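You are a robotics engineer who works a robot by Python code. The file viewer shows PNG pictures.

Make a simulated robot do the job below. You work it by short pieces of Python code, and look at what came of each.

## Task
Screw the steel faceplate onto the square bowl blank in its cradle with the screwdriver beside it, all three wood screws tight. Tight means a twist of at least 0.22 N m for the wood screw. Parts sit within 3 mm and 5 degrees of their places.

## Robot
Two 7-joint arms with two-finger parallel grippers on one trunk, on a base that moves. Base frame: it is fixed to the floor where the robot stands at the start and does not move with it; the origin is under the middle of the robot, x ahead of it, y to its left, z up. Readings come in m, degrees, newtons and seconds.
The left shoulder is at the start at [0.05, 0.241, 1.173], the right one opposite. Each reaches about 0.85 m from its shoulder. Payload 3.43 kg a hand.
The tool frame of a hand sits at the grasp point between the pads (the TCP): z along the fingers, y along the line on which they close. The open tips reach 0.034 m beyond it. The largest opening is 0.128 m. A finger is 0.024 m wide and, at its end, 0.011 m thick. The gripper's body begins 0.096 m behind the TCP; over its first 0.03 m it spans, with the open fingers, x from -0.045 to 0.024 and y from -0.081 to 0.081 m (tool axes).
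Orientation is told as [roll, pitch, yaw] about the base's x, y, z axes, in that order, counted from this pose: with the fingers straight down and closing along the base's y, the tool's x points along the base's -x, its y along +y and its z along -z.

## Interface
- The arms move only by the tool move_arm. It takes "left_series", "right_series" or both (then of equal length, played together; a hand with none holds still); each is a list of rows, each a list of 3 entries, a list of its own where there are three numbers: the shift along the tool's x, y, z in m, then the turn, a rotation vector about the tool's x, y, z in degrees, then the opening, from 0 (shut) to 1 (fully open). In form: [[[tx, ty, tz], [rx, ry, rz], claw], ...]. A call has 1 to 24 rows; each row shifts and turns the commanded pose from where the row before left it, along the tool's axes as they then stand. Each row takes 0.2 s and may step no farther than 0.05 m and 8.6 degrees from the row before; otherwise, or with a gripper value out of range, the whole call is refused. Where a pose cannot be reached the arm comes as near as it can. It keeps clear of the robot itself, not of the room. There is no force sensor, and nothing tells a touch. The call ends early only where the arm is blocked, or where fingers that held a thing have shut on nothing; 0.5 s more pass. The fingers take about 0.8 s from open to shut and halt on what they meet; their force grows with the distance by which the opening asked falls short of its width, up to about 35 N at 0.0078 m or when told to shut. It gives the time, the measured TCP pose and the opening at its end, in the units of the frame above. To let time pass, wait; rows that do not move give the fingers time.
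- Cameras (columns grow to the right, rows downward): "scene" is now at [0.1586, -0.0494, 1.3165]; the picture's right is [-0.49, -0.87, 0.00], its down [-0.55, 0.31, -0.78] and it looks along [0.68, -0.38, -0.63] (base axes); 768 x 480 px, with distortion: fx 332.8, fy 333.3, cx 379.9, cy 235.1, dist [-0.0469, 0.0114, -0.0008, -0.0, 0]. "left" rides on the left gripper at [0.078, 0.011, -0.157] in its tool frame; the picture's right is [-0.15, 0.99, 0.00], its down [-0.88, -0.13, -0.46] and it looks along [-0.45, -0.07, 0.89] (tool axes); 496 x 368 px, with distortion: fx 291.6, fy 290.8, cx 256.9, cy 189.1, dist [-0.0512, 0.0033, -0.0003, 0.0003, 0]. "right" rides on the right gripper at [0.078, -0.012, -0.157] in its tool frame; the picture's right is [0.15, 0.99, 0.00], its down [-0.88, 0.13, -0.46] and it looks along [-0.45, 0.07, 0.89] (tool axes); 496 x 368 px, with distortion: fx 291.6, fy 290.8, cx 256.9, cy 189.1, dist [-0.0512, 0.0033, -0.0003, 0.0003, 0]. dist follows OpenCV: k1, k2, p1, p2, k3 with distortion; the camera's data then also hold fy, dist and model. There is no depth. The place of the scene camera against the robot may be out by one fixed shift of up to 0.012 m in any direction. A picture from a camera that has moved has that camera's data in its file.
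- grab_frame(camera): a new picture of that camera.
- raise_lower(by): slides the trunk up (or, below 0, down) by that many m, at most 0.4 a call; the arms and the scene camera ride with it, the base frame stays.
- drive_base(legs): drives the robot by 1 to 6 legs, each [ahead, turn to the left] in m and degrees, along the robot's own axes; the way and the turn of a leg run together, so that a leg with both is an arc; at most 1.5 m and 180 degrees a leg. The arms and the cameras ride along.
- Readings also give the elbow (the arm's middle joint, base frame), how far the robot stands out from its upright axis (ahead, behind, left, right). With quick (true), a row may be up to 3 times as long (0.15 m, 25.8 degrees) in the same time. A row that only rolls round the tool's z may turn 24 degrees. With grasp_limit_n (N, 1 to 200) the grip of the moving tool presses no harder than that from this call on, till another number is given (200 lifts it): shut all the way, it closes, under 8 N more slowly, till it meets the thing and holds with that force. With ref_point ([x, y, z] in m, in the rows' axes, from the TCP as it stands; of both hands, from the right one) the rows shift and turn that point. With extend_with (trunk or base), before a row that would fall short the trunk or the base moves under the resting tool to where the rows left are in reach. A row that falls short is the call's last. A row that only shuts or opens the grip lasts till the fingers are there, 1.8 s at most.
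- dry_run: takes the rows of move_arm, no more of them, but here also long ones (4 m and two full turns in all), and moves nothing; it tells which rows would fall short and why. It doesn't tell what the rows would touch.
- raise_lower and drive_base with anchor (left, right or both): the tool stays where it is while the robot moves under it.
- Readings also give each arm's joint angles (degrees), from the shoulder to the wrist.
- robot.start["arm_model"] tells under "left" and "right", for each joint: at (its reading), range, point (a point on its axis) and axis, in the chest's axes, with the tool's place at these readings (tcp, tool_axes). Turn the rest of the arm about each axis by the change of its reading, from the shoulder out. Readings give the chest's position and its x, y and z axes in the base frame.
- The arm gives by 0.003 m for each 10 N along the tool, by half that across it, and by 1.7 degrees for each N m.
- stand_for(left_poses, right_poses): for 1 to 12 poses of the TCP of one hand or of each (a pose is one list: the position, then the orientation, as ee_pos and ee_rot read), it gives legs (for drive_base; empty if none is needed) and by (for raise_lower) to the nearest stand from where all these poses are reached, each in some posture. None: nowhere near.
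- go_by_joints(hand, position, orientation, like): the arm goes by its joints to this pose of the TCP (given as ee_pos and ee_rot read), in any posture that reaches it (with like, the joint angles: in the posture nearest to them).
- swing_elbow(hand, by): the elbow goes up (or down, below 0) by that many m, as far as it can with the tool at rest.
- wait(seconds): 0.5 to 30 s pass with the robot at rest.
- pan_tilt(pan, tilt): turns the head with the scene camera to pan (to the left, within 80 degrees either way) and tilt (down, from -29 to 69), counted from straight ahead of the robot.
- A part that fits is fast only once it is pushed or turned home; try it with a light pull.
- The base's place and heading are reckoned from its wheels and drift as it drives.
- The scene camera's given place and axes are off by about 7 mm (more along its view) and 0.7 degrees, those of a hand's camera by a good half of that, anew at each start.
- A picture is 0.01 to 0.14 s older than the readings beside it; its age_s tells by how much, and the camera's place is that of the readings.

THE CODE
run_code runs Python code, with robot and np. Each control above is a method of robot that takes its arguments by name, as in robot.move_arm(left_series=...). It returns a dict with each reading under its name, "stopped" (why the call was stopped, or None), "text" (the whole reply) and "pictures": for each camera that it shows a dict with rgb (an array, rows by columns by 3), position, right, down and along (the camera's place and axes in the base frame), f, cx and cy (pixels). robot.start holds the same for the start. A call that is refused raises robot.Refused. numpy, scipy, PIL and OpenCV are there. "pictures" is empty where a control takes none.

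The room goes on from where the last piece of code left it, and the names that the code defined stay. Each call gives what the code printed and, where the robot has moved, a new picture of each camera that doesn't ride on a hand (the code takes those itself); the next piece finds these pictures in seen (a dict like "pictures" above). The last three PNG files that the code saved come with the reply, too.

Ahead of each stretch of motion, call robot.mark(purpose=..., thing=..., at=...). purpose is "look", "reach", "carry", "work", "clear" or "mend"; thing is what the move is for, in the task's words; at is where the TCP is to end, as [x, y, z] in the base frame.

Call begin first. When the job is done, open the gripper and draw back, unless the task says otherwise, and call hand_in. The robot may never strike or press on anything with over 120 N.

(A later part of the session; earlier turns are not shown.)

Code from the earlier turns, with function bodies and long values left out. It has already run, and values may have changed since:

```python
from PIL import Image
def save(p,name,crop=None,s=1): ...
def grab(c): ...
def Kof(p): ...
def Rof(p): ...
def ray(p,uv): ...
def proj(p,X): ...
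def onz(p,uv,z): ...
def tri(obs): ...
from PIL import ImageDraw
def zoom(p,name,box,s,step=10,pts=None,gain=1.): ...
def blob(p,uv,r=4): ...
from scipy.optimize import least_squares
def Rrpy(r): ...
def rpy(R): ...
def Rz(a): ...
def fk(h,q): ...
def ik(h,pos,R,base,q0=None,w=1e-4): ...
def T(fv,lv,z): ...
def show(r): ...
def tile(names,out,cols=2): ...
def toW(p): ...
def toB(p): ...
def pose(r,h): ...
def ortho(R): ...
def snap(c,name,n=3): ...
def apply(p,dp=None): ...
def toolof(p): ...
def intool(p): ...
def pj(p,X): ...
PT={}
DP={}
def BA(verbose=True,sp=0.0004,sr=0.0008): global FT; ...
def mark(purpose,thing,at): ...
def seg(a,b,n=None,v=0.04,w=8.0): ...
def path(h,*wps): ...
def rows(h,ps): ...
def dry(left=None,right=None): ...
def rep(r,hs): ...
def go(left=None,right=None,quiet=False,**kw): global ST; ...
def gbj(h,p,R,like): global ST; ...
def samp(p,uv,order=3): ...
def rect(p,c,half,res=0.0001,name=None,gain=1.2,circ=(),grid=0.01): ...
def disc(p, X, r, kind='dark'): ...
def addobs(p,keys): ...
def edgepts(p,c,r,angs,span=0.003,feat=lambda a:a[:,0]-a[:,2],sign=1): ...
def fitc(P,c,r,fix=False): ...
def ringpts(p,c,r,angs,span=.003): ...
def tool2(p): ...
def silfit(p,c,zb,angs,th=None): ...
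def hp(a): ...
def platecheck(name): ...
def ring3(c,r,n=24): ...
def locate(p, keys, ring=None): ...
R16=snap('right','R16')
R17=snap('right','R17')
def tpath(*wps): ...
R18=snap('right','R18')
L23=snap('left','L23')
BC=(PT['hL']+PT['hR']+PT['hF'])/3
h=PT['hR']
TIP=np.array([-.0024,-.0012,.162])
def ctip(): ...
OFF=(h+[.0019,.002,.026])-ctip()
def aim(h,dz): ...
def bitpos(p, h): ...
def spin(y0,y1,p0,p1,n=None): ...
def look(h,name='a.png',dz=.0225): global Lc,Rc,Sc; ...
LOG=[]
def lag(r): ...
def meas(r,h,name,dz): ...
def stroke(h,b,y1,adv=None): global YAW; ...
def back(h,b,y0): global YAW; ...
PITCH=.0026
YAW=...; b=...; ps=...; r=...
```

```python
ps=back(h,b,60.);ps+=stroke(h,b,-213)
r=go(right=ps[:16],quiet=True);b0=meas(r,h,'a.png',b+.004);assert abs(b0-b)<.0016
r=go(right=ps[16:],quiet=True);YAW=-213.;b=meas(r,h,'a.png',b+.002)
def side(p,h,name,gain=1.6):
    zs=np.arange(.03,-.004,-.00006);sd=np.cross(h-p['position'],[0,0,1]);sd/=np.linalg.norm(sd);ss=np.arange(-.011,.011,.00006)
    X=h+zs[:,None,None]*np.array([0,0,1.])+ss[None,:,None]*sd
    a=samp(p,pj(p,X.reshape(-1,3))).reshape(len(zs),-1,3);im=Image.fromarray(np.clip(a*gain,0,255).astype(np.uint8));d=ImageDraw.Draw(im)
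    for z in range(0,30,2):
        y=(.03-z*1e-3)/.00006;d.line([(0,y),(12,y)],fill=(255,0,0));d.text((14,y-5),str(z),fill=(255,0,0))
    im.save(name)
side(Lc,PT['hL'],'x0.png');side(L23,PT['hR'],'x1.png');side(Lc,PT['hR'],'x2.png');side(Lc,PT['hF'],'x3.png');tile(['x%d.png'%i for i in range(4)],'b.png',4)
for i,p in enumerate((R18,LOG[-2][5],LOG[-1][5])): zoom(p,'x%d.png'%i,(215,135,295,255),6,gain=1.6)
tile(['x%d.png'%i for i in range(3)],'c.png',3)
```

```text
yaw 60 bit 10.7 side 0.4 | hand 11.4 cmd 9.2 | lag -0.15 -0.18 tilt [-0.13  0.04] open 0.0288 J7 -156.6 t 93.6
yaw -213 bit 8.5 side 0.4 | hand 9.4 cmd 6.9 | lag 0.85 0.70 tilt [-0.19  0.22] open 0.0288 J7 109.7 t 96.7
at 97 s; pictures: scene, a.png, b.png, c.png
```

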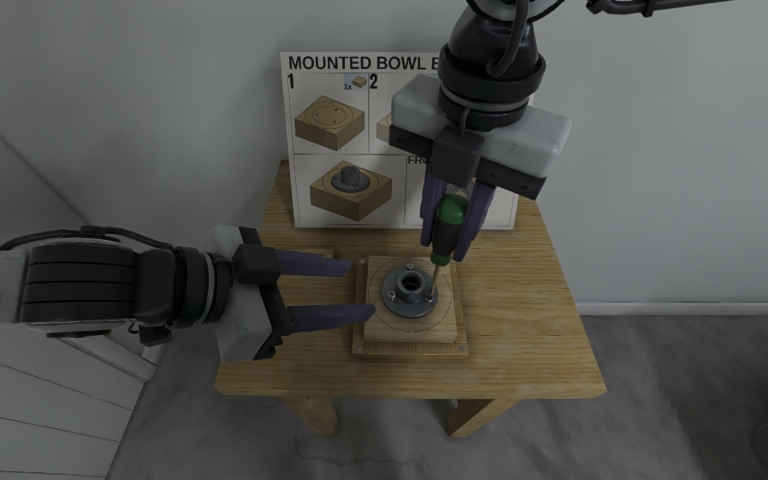

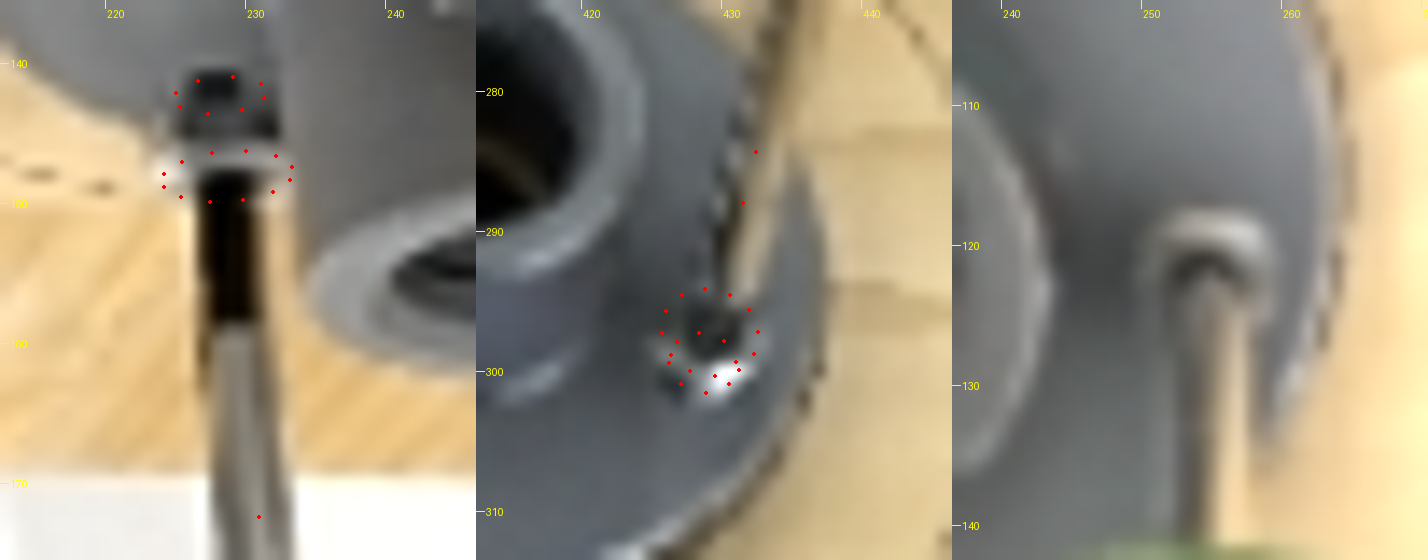

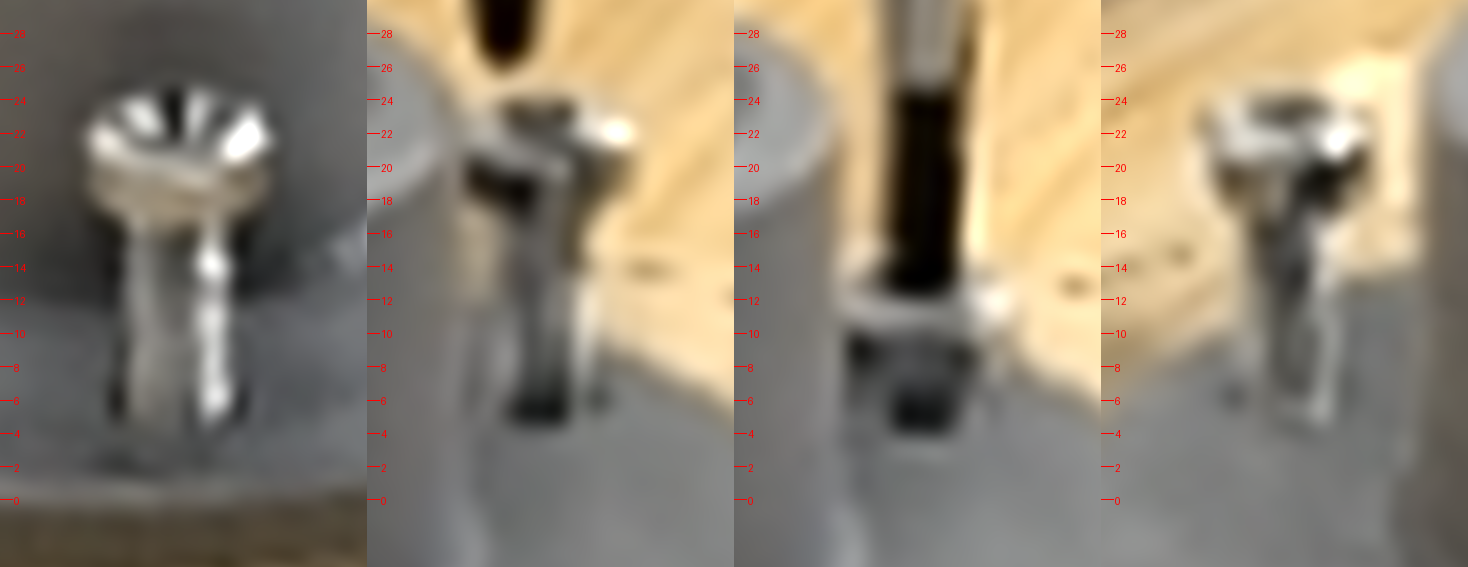

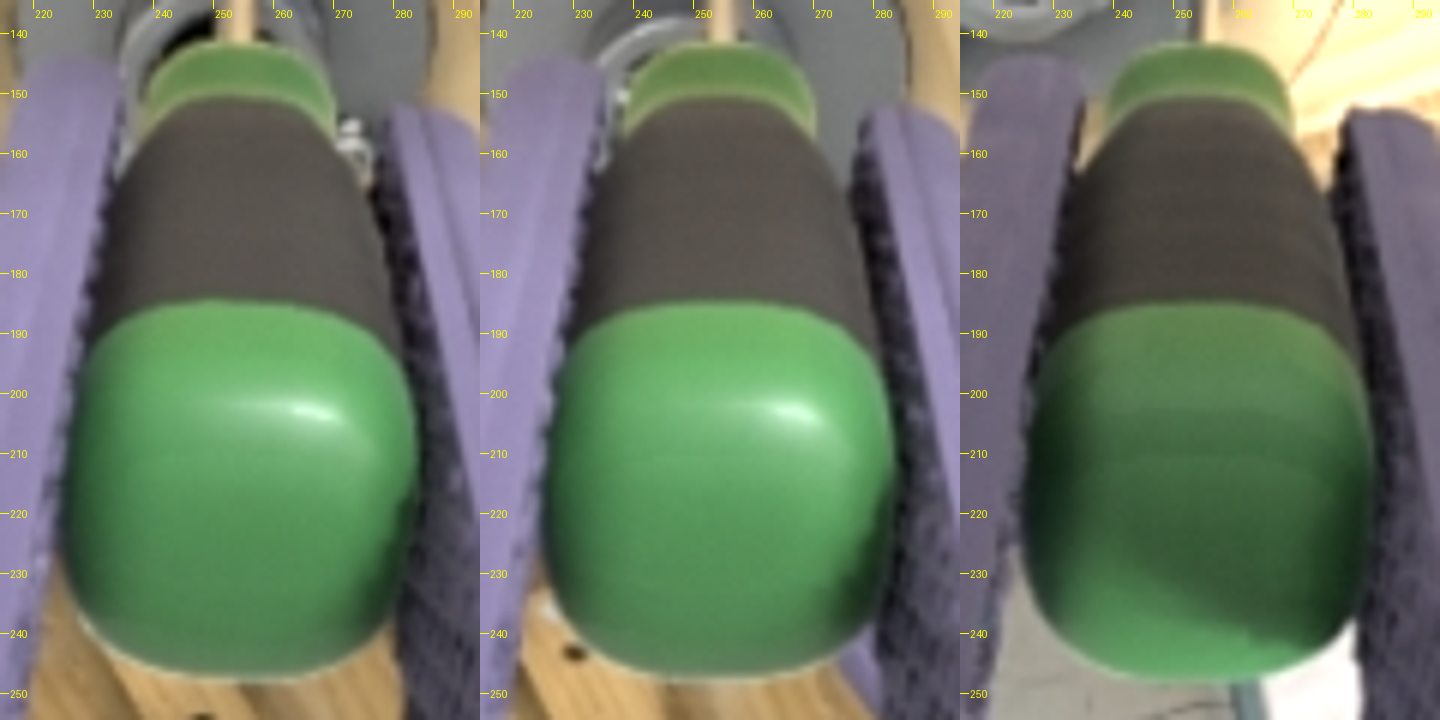

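```python
def hshape(p):
    q=intool(p);an=np.arange(-66,67,3.)
    E=edgepts(q,[0,0,-.022],.0145,an,span=.004,feat=lambda a:(a[:,1]-a[:,0])/(a.sum(1)+20),sign=-1);return an,np.hypot(E[:,0],E[:,1])
def twist(p):
    an,rr=hshape(p);a=np.radians(an);A=np.stack([a*0+1,np.cos(a),np.sin(a),np.cos(4*a),np.sin(4*a)],1)
    c=least_squares(lambda c:(A@c-rr*1e3),np.linalg.lstsq(A,rr*1e3,rcond=None)[0],loss='soft_l1',f_scale=.05).x
    return round(float(np.degrees(np.arctan2(c[4],c[3]))/4),1),np.round(c[:3],2).tolist(),round(float(np.hypot(c[3],c[4])),2)
for p in [R16,R17,R18]+[l[5] for l in LOG]: print(twist(p))
ps=back(h,b,60.);ps+=spin(60,-150,aim(h,b-.002),aim(h,b-.005))
r=go(right=ps[:16],quiet=True);b0=meas(r,h,'a.png',b+.004);print(twist(Rc));assert abs(b0-b)<.0016
r=go(right=ps[16:],quiet=True);YAW=-150.;b=meas(r,h,'a.png',b+.0025);print(twist(Rc))
side(Lc,h,'b.png')
```

```text
(40.6, [17.42, -5.47, 0.72], 0.32)
(40.2, [17.26, -5.29, 0.7], 0.31)
(40.7, [17.55, -5.63, 0.7], 0.3)
(36.7, [16.82, -4.94, 0.5], 0.39)
(38.8, [17.33, -5.47, 0.67], 0.32)
(36.7, [16.98, -4.92, 0.52], 0.4)
(37.4, [17.41, -5.31, 0.7], 0.3)
(32.9, [17.08, -5.15, 0.61], 0.37)
(33.1, [17.16, -5.24, 0.65], 0.34)
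(32.2, [16.58, -4.6, 0.51], 0.44)
yaw 60 bit 8.7 side 0.4 | hand 8.4 cmd 7.0 | lag -0.35 -0.38 tilt [-0.28  0.18] open 0.0288 J7 -156.2 t 100.2
(32.4, [17.41, -5.54, 0.7], 0.31)
yaw -150 bit 7.5 side -0.0 | hand 8.0 cmd 3.5 | lag 0.05 0.05 tilt [-0.06 -0.47] open 0.0288 J7 49.5 t 102.7
(30.9, [16.46, -4.62, 0.41], 0.45)
at 103 s; pictures: scene, a.png, b.png
```

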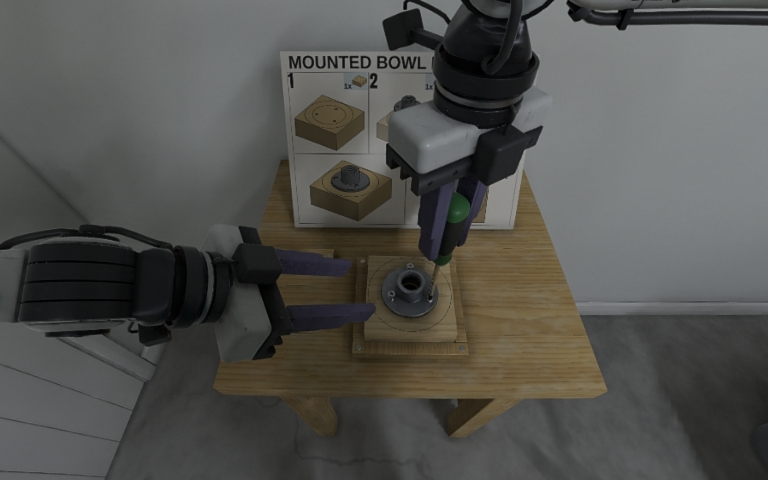

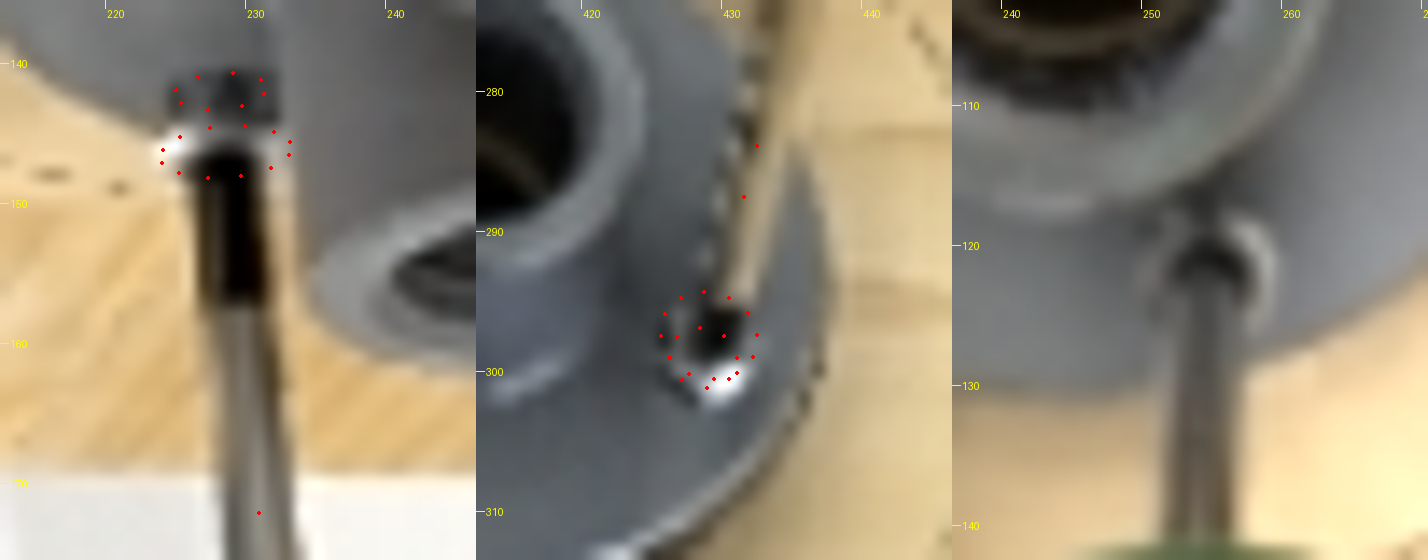

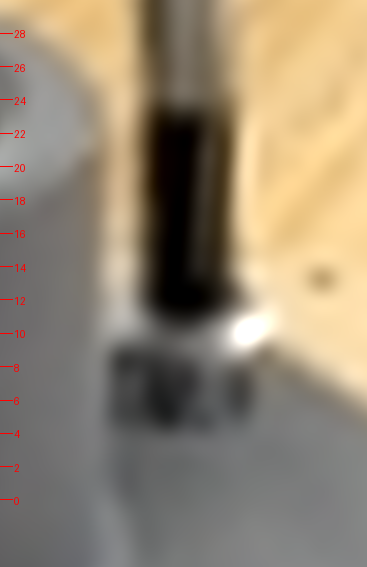

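```python
def hshape(p):
    q=intool(p);an=np.arange(-69,70,3.)
    E=edgepts(q,[-.001,0,-.026],.0143,an,span=.003,feat=lambda a:(a[:,1]-a[:,0]),sign=-1);return an,np.hypot(E[:,0]+.001,E[:,1])
for p in [R18]+[l[5] for l in LOG]: print(twist(p))
def step(h,d,zc,name='a.png'):
    global YAW,b
    r=go(right=spin(YAW,YAW-d,ctip(),aim(h,zc)),quiet=True);YAW-=d;b=meas(r,h,name,.01);tw=twist(Rc);print('   twist',tw,r['right_joint angles']);return tw[0],LOG[-1][3],b,r
tw0=twist(Rc)[0];lg0=LOG[-1][3]
for i in range(5):
    tw,lg,b,r=step(h,22,.0025)
    if r['stopped'] or abs(tw-tw0)>2.5 or lg-lg0>.6: break
    tw0,lg0=tw,lg
side(Lc,h,'b.png')
```

```text
(41.8, [15.67, -0.88, 0.43], 0.62)
(39.6, [15.47, -0.74, 0.24], 0.65)
(40.6, [15.65, -0.93, 0.4], 0.63)
(38.4, [15.36, -0.44, 0.29], 0.64)
(38.8, [15.65, -0.72, 0.33], 0.63)
(36.0, [15.45, -0.7, 0.23], 0.62)
(36.9, [15.68, -0.96, 0.32], 0.6)
(34.5, [15.59, -0.92, 0.18], 0.58)
(37.0, [15.59, -0.86, 0.31], 0.61)
(36.0, [14.91, -0.23, 0.12], 0.68)
yaw -172 bit 7.5 side -0.4 | hand 7.5 cmd 2.5 | lag 0.25 0.19 tilt [ 0.07 -0.35] open 0.0288 J7 70.7 t 103.2
   twist (36.7, [15.25, -0.61, 0.3], 0.63) [112.8, 26.8, -100.3, 108.6, -70.3, 84.1, 70.7]
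yaw -194 bit 7.1 side 0.4 | hand 7.7 cmd 2.5 | lag -0.05 -0.04 tilt [-0.09  0.04] open 0.0288 J7 92.6 t 103.9
   twist (35.4, [15.51, -0.88, 0.27], 0.59) [114.5, 26.9, -102.1, 109.4, -69.5, 82.5, 92.6]
yaw -216 bit 6.7 side 0.4 | hand 7.2 cmd 2.5 | lag 0.35 0.23 tilt [-0.19 -0.34] open 0.0288 J7 113.7 t 104.4
   twist (35.3, [15.38, -0.73, 0.27], 0.63) [116.0, 26.9, -103.9, 109.5, -68.4, 81.0, 113.7]
yaw -238 bit 6.7 side -0.0 | hand 6.8 cmd 2.5 | lag 0.05 0.08 tilt [-0.18 -0.11] open 0.0288 J7 135.2 t 105.2
   twist (34.6, [15.01, -0.35, 0.09], 0.75) [119.0, 26.2, -107.1, 109.8, -66.5, 78.5, 135.2]
yaw -260 bit 6.3 side -0.2 | hand 6.5 cmd 2.5 | lag -0.05 0.08 tilt [-0.18 -0.22] open 0.0288 J7 156.5 t 106.0
   twist (36.7, [15.22, -0.58, 0.35], 0.66) [121.0, 25.7, -109.3, 110.1, -65.1, 76.6, 156.5]
at 106 s; pictures: scene, a.png, b.png
```

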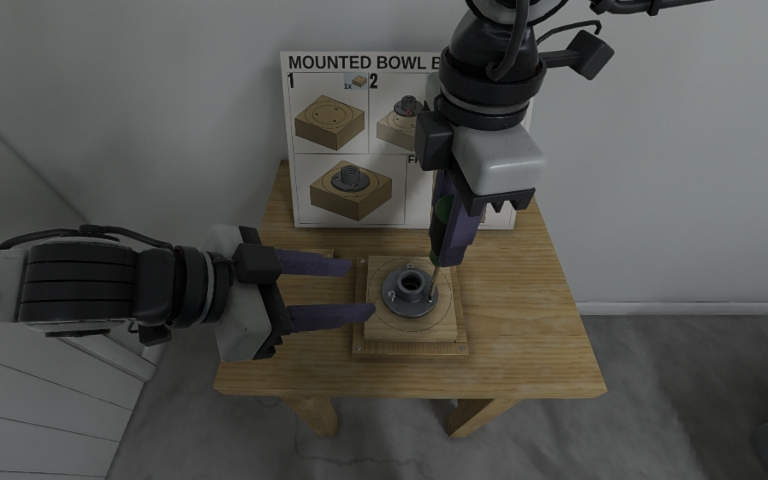

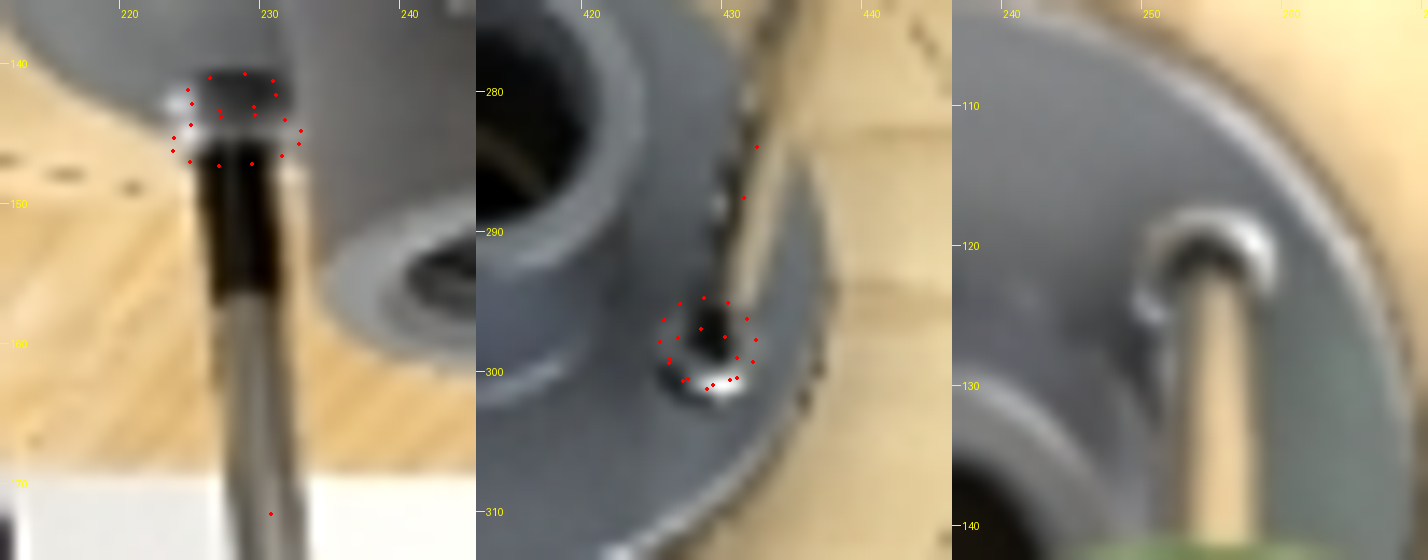

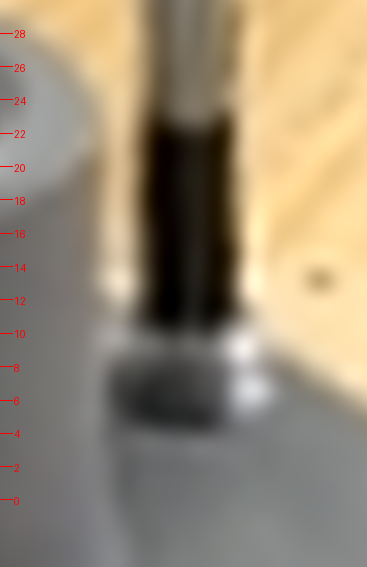

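```python
r=go(right=back(h,b,YAW+183),quiet=True);b0=meas(r,h,'a.png',.01);print(twist(Rc));assert abs(b0-b)<.0012
tw0=twist(Rc)[0];bb=b0
for i in range(9):
    tw,lg,b,r=step(h,16,.002)
    if r['stopped'] or abs(tw-tw0)>3.5 or lg>.6 or b>bb+.0007: break
side(Lc,h,'b.png')
```

```text
yaw -77 bit 6.5 side -0.6 | hand 6.7 cmd 4.8 | lag -0.35 -0.34 tilt [-0.2  -0.43] open 0.0288 J7 -20.6 t 109.0
(36.3, [15.44, -0.82, 0.35], 0.64)
Traceback (most recent call last):
  File "code50", line 5, in <module>
    tw,lg,b,r=step(h,16,.002)
              ~~~~^^^^^^^^^^^
  File "code49", line 8, in step
    r=go(right=spin(YAW,YAW-d,ctip(),aim(h,zc)),quiet=True);YAW-=d;b=meas(r,h,name,.01);tw=twist(Rc);print('   twist',tw,r['right_joint angles']);return tw[0],LOG[-1][3],b,r
  File "code11", line 32, in go
    r=robot.move_arm(**{h+'_series':rows(h,d[h][i:i+24]) for h in d},**kw);ST=r
Refused: row 1 steps farther than a row can; nothing moved
at 109 s; pictures: scene, a.png
```

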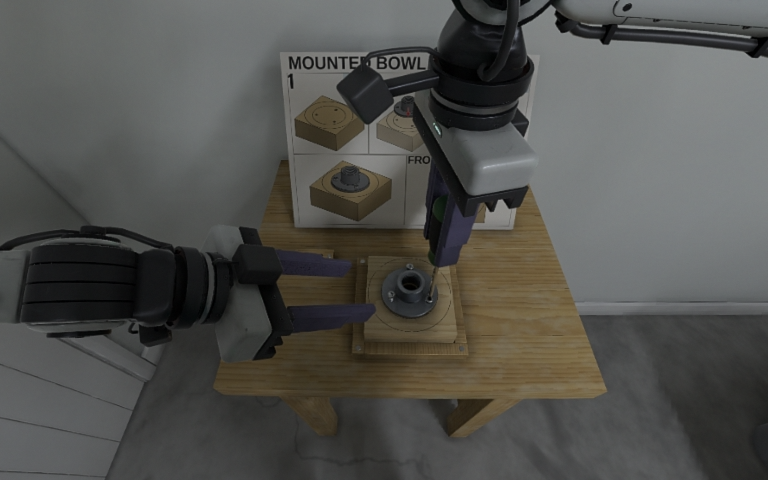

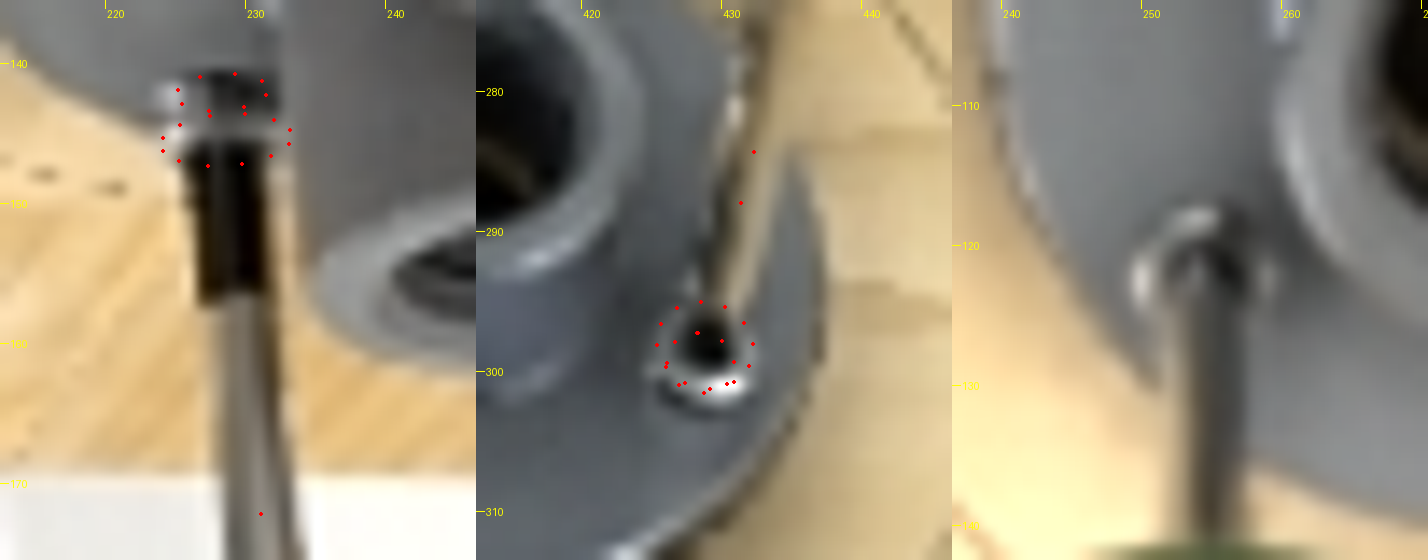

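```python
def step(h,d,zc,name='a.png'):
    global YAW,b
    n=None if np.linalg.norm(ctip()-aim(h,zc))<.0008 else int(np.ceil(d/8.4))
    r=go(right=spin(YAW,YAW-d,ctip(),aim(h,zc),n),quiet=True);YAW-=d;b=meas(r,h,name,.01);tw=twist(Rc);print('   twist',tw,r['right_joint angles']);return tw[0],LOG[-1][3],b,r
for i in range(9):
    tw,lg,b,r=step(h,16,.002)
    if r['stopped'] or abs(tw-tw0)>3.5 or lg>.6 or b>bb+.0007: break
side(Lc,h,'b.png')
```

```text
yaw -93 bit 6.3 side 0.6 | hand 6.3 cmd 2.0 | lag 0.15 0.26 tilt [-0.34 -0.4 ] open 0.0288 J7 -5.9 t 109.8
   twist (34.6, [15.62, -1.01, 0.22], 0.6) [105.2, 26.9, -92.0, 108.5, -75.2, 90.6, -5.9]
yaw -109 bit 6.1 side 0.4 | hand 6.2 cmd 2.0 | lag 0.15 -0.04 tilt [-0.2  -0.44] open 0.0288 J7 9.8 t 110.3
   twist (36.9, [15.08, -0.39, 0.18], 0.72) [107.1, 26.7, -94.0, 108.4, -73.9, 89.2, 9.8]
yaw -125 bit 6.3 side 0.4 | hand 5.6 cmd 2.0 | lag -0.15 -0.17 tilt [-0.21 -0.43] open 0.0288 J7 25.6 t 110.8
   twist (34.6, [15.55, -0.89, 0.27], 0.6) [108.0, 26.8, -95.0, 108.4, -73.4, 88.4, 25.6]
yaw -141 bit 6.3 side -0.2 | hand 5.7 cmd 2.0 | lag -0.15 -0.13 tilt [ 0.1  -0.43] open 0.0288 J7 41.6 t 111.3
   twist (34.5, [14.67, 0.06, 0.05], 0.7) [108.9, 26.7, -96.0, 108.6, -73.0, 87.6, 41.6]
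yaw -157 bit 6.3 side -0.6 | hand 5.9 cmd 2.0 | lag 0.15 0.14 tilt [ 0.08 -0.26] open 0.0288 J7 56.8 t 111.9
   twist (35.4, [14.67, 0.09, 0.06], 0.67) [109.8, 27.0, -97.0, 108.8, -72.4, 86.6, 56.8]
yaw -173 bit 5.9 side -0.2 | hand 6.3 cmd 2.0 | lag -0.05 0.22 tilt [ 0.24 -0.08] open 0.0288 J7 72.5 t 112.4
   twist (37.5, [14.99, -0.27, 0.32], 0.64) [111.8, 26.8, -99.3, 109.0, -71.3, 84.8, 72.5]
yaw -189 bit 5.5 side 0.6 | hand 5.7 cmd 2.0 | lag 0.15 0.14 tilt [ 0.23 -0.38] open 0.0288 J7 87.7 t 113.0
   twist (34.8, [15.54, -0.91, 0.24], 0.61) [112.6, 26.7, -100.5, 108.5, -70.3, 84.1, 87.7]
yaw -205 bit 5.5 side 0.2 | hand 6.0 cmd 2.0 | lag 0.15 0.06 tilt [ 0.19 -0.36] open 0.0288 J7 103.5 t 113.5
   twist (34.3, [15.63, -1.0, 0.24], 0.61) [113.8, 26.7, -101.8, 108.8, -69.7, 83.0, 103.5]
yaw -221 bit 5.3 side 0.2 | hand 5.1 cmd 2.0 | lag 0.05 0.07 tilt [ 0.19 -0.18] open 0.0288 J7 119.4 t 114.0
   twist (34.4, [15.49, -0.82, 0.19], 0.65) [115.1, 26.6, -103.1, 109.3, -69.0, 81.8, 119.4]
at 114 s; pictures: scene, a.png, b.png
```

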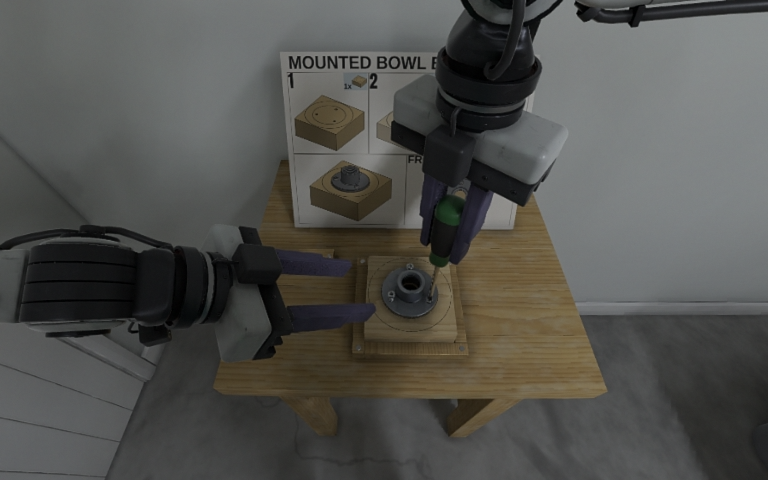

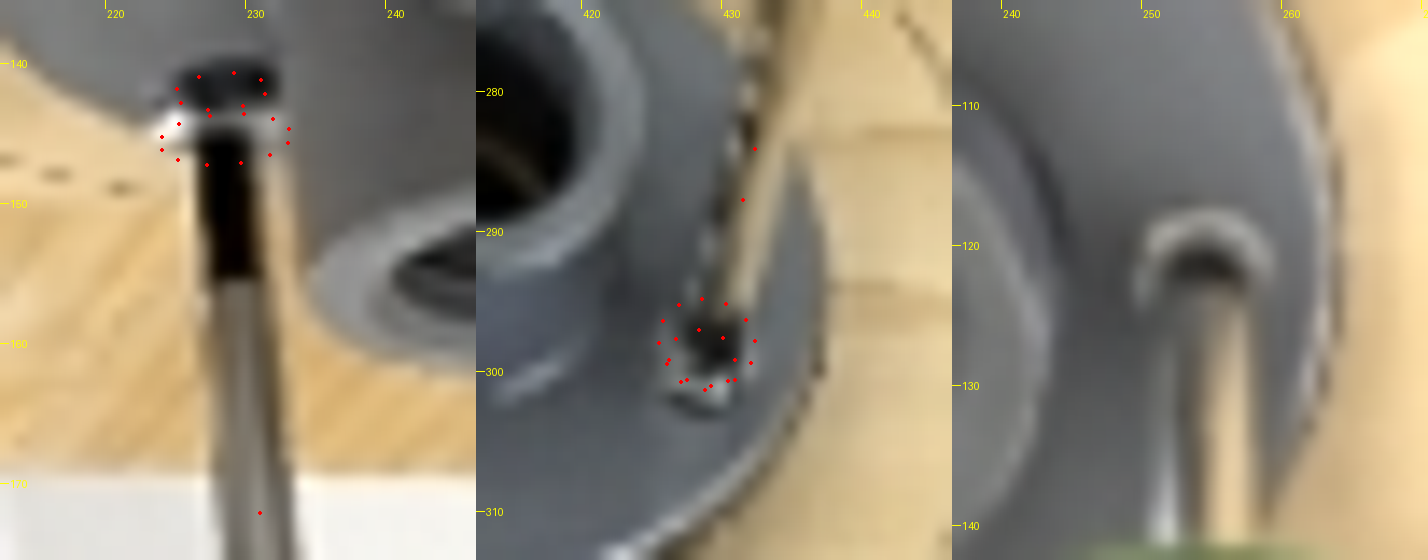

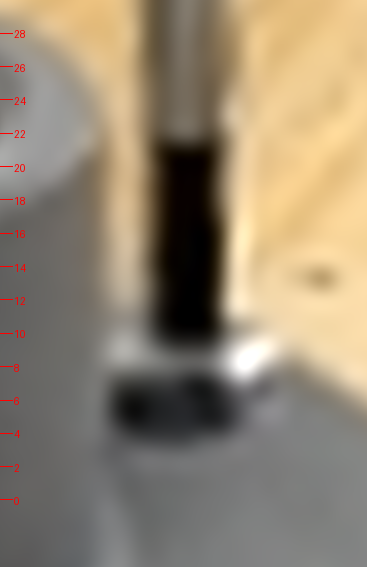

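```python
bb=b
for i in range(3):
    tw,lg,b,r=step(h,15,.0013)
    if r['stopped'] or abs(tw-tw0)>3.5 or lg>.6 or b>bb+.0007: break
side(Lc,h,'b.png')
```

```text
yaw -236 bit 5.3 side -0.0 | hand 6.2 cmd 1.3 | lag 0.05 0.09 tilt [0.33 0.15] open 0.0288 J7 133.6 t 114.5
   twist (34.3, [14.92, -0.21, 0.09], 0.74) [117.5, 25.9, -105.7, 109.2, -67.3, 79.9, 133.6]
yaw -251 bit 5.3 side -0.6 | hand 5.3 cmd 1.3 | lag 1.05 1.07 tilt [0.08 0.33] open 0.0289 J7 147.5 t 115.2
   twist (35.6, [15.18, -0.58, 0.18], 0.7) [118.8, 25.5, -107.1, 109.5, -66.6, 78.7, 147.5]
at 115 s; pictures: scene, a.png, b.png
```

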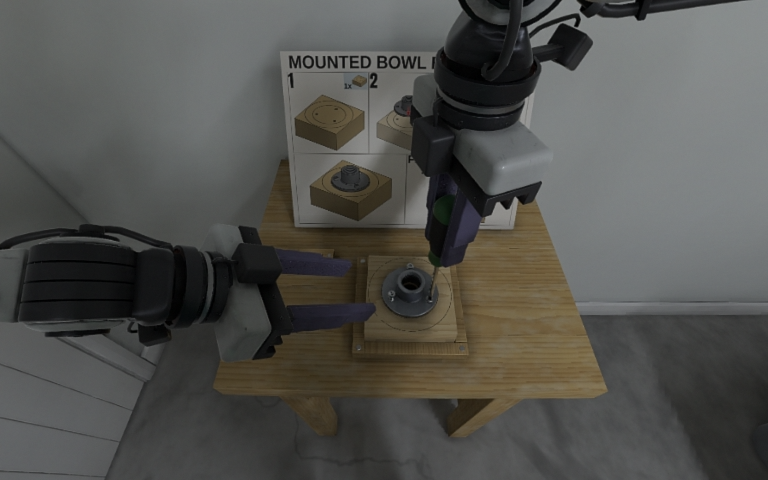

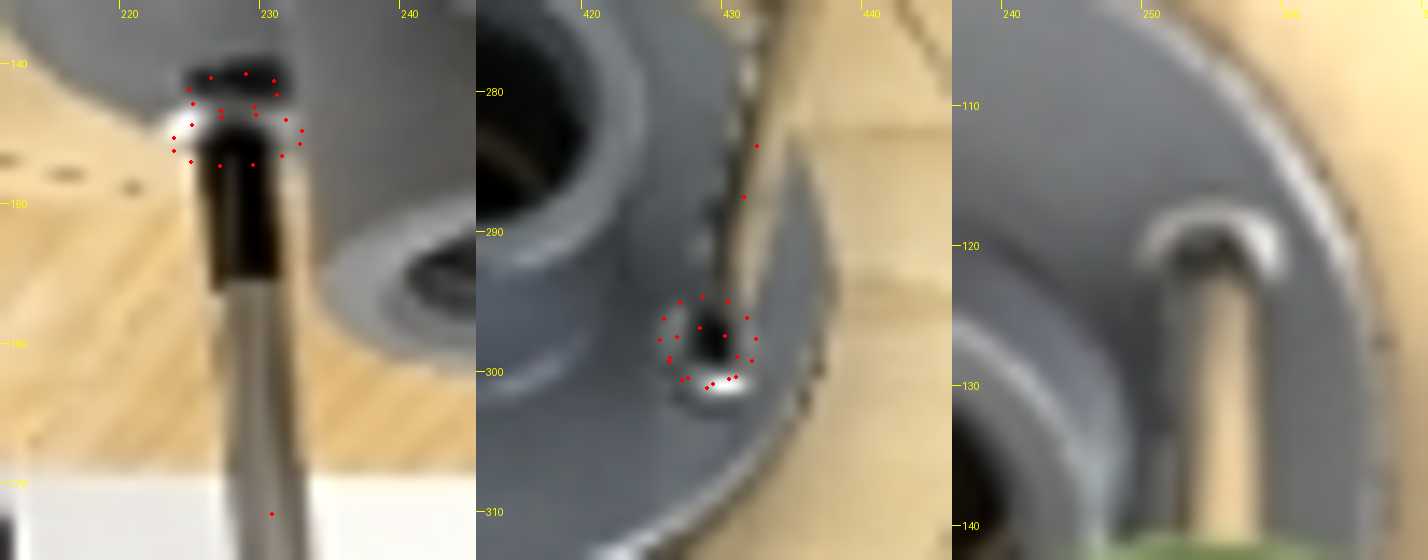

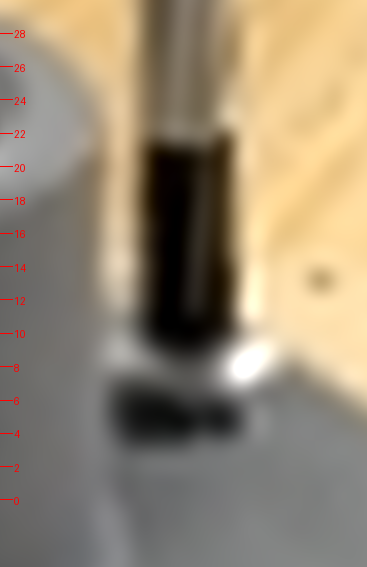

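```python
r=robot.wait(seconds=1);ST=r;b=meas(r,h,'a.png',.009);print(twist(Rc),r['right_joint angles'])
for i,k in enumerate((-4,-3,-2,-1)): zoom(LOG[k][5],'x%d.png'%i,(220,110,290,255),6,gain=1.6)
tile(['x%d.png'%i for i in range(4)],'c.png',4)
q=r['right_joint angles'];print(rpy(fk('right',q)[1]))
```

```text
yaw -251 bit 5.3 side -0.6 | hand 5.3 cmd 1.3 | lag 0.95 0.91 tilt [0.05 0.27] open 0.0288 J7 147.6 t 116.2
(35.4, [15.21, -0.63, 0.13], 0.71) [118.8, 25.6, -107.1, 109.6, -66.6, 78.6, 147.6]
[  0.0757   0.1811 110.0715]
at 116 s; pictures: scene, a.png, c.png
```

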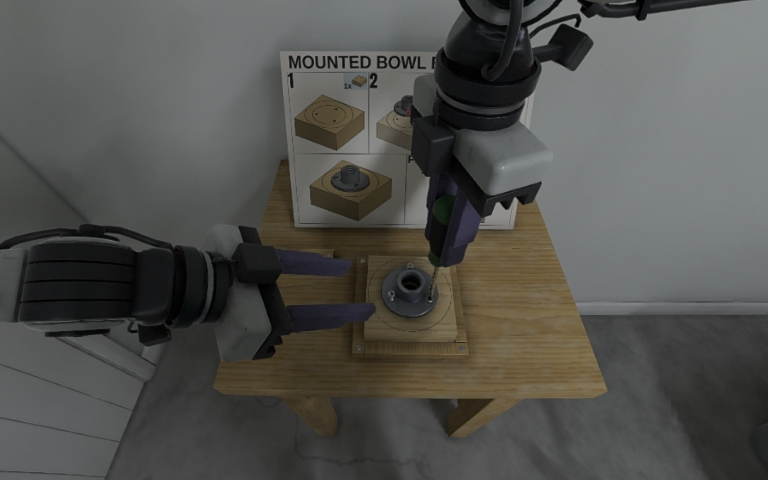

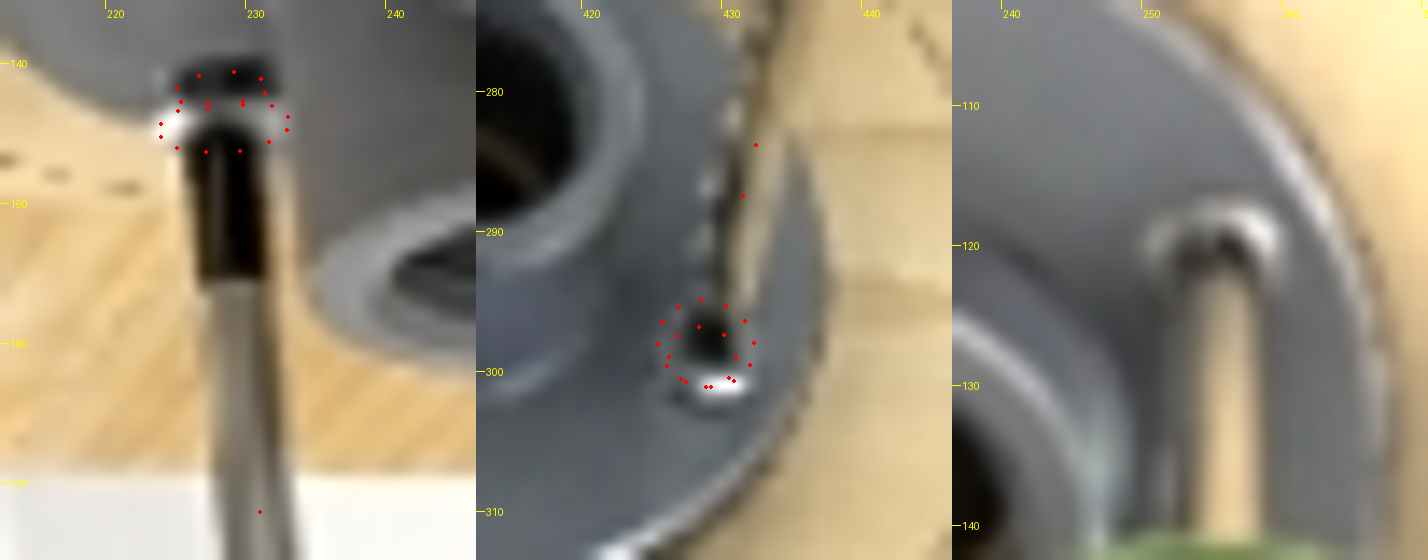

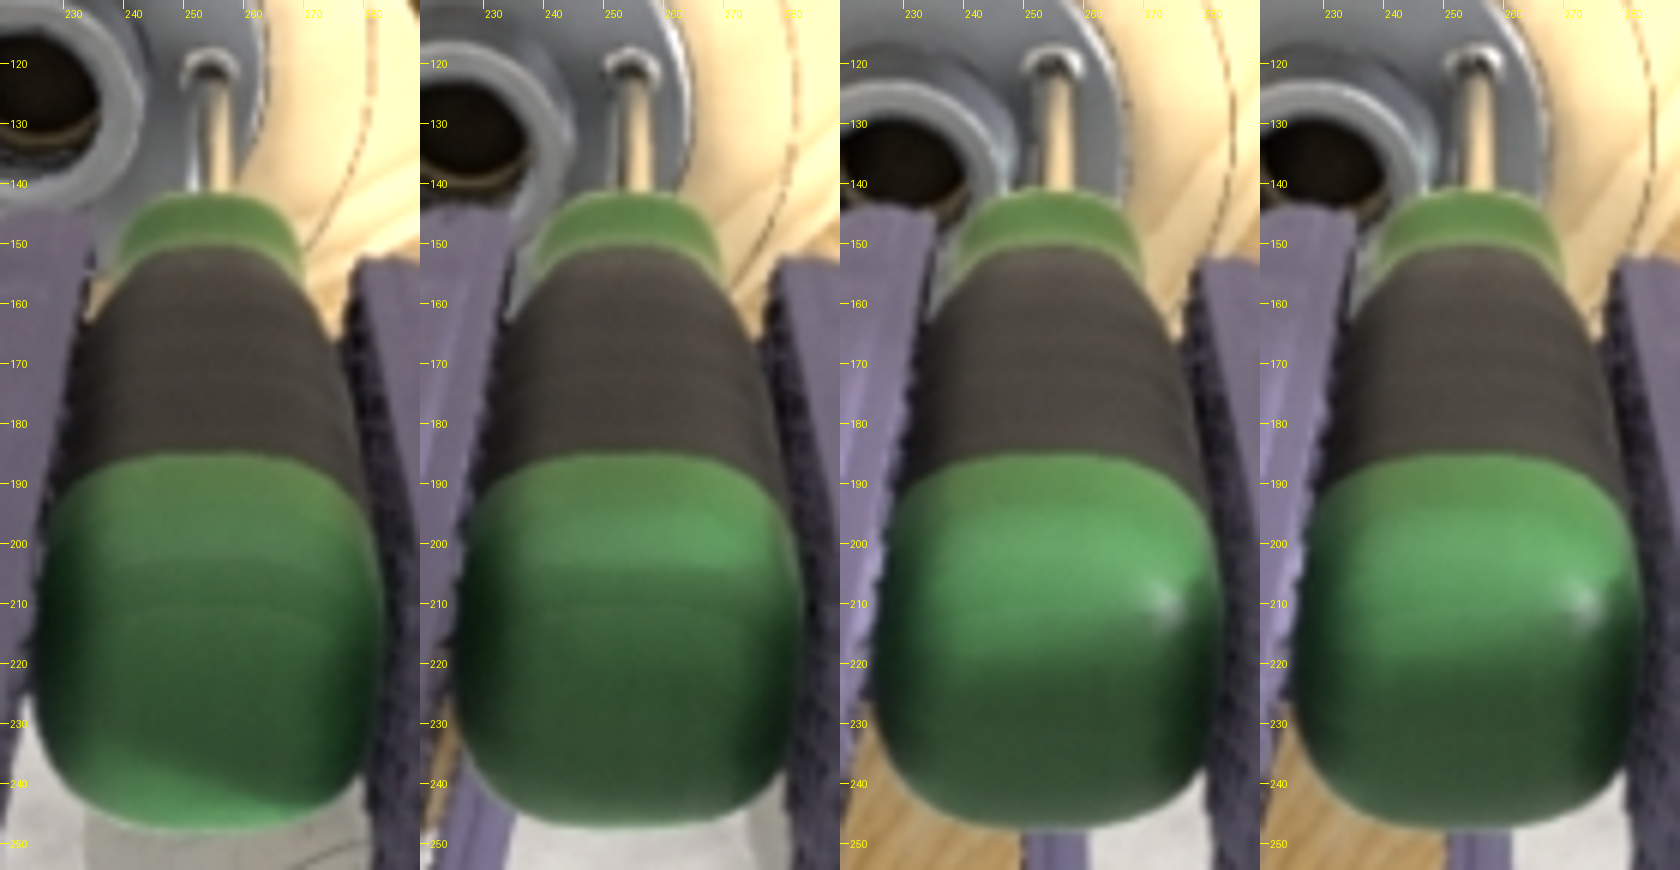

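```python
tw,lg,b,r=step(h,3,.0013)
for i,k in enumerate((-2,-1)): zoom(LOG[k][5],'x%d.png'%i,(220,110,290,255),6,gain=1.6)
tile(['x%d.png'%i for i in range(2)],'c.png',2)
```

```text
yaw -254 bit 5.3 side -0.6 | hand 5.9 cmd 1.3 | lag 1.35 1.32 tilt [-0.15  0.22] open 0.0289 J7 150.3 t 116.7
   twist (35.4, [15.22, -0.62, 0.18], 0.69) [119.1, 25.5, -107.4, 109.7, -66.5, 78.3, 150.3]
at 117 s; pictures: scene, a.png, c.png
```

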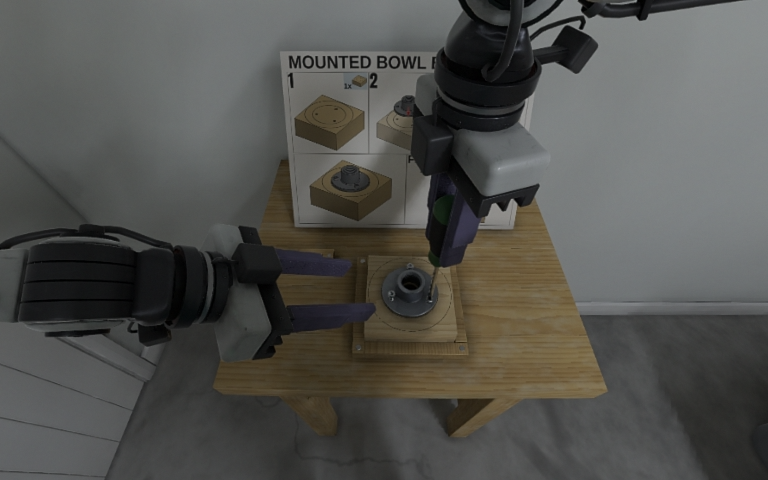

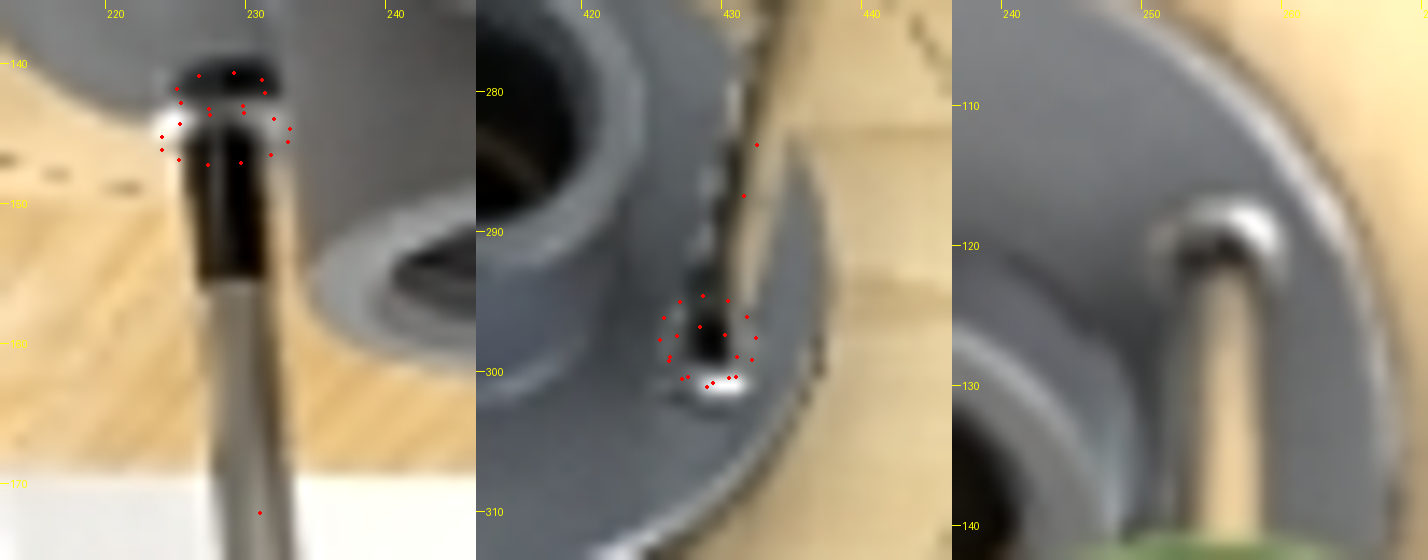

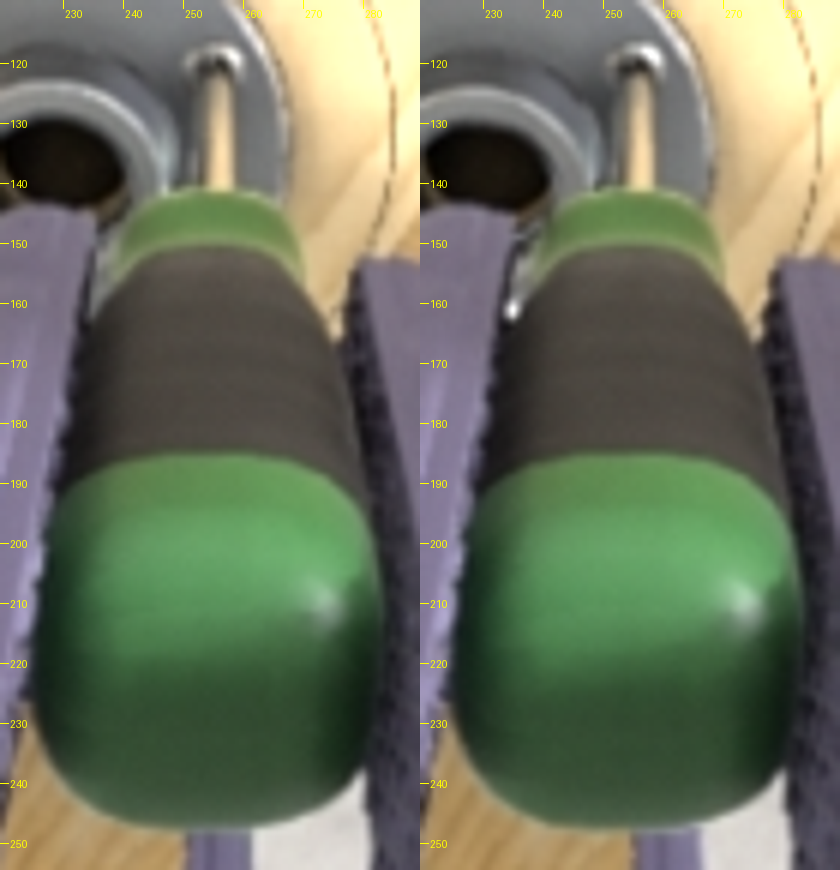

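```python
def tonext(h0,h1,y1):
    global YAW
    ps=spin(YAW,YAW+4,ctip(),aim(h0,.005),1)+spin(YAW+4,YAW+4,aim(h0,.005),aim(h0,.016),1)+spin(YAW+4,YAW+12,aim(h0,.016),aim(h0,.04),1)
    ps+=spin(YAW+12,YAW+36,aim(h0,.04),aim(h1,.038),3)+spin(YAW+36,y1,aim(h1,.038),aim(h1,.031))+spin(y1,y1,aim(h1,.031),aim(h1,.026),1);YAW=y1;return ps
h0=h;h=PT['hF']
mark('carry','screwdriver',aim(h,.026)+[0,0,.162])
r=go(right=tonext(h0,h,5.));meas(r,h,'a.png',.0225);print(twist(Rc))
side(Lc,h0,'x0.png');side(Lc,h,'x1.png');side(Sc,h,'x2.png',2);tile(['x0.png','x1.png','x2.png'],'b.png',3)
locate(Rc,['nNR','nNL'],range(90,270,6));rect(Rc,BC+[0,0,.006],.05,name='c.png',gain=1.4,circ=[(PT[k][:2],.005) for k in('hL','hR','hF')]+[(BC[:2],.0413)])
t,R=tool2(Rc);print(t+R@TIP-h)
```

```text
right t=120.5 [ 0.4325 -0.0462  1.0343] [-0.2  0.1  4.6] err mm [ 0.3  0.6 -3.4] open 0.0289 q [99.9, 20.0, -84.6, 95.3, -79.8, 98.1, -108.2] chest z 1.1722
yaw 5 bit 22.1 side 1.2 | hand 22.6 cmd 26.0 | lag -0.35 -0.37 tilt [-0.15  0.07] open 0.0289 J7 -108.2 t 120.5
(36.9, [14.78, -0.12, 0.09], 0.7)
[-0.0005  0.0002  0.0224]
at 120 s; pictures: scene, a.png, b.png, c.png
```

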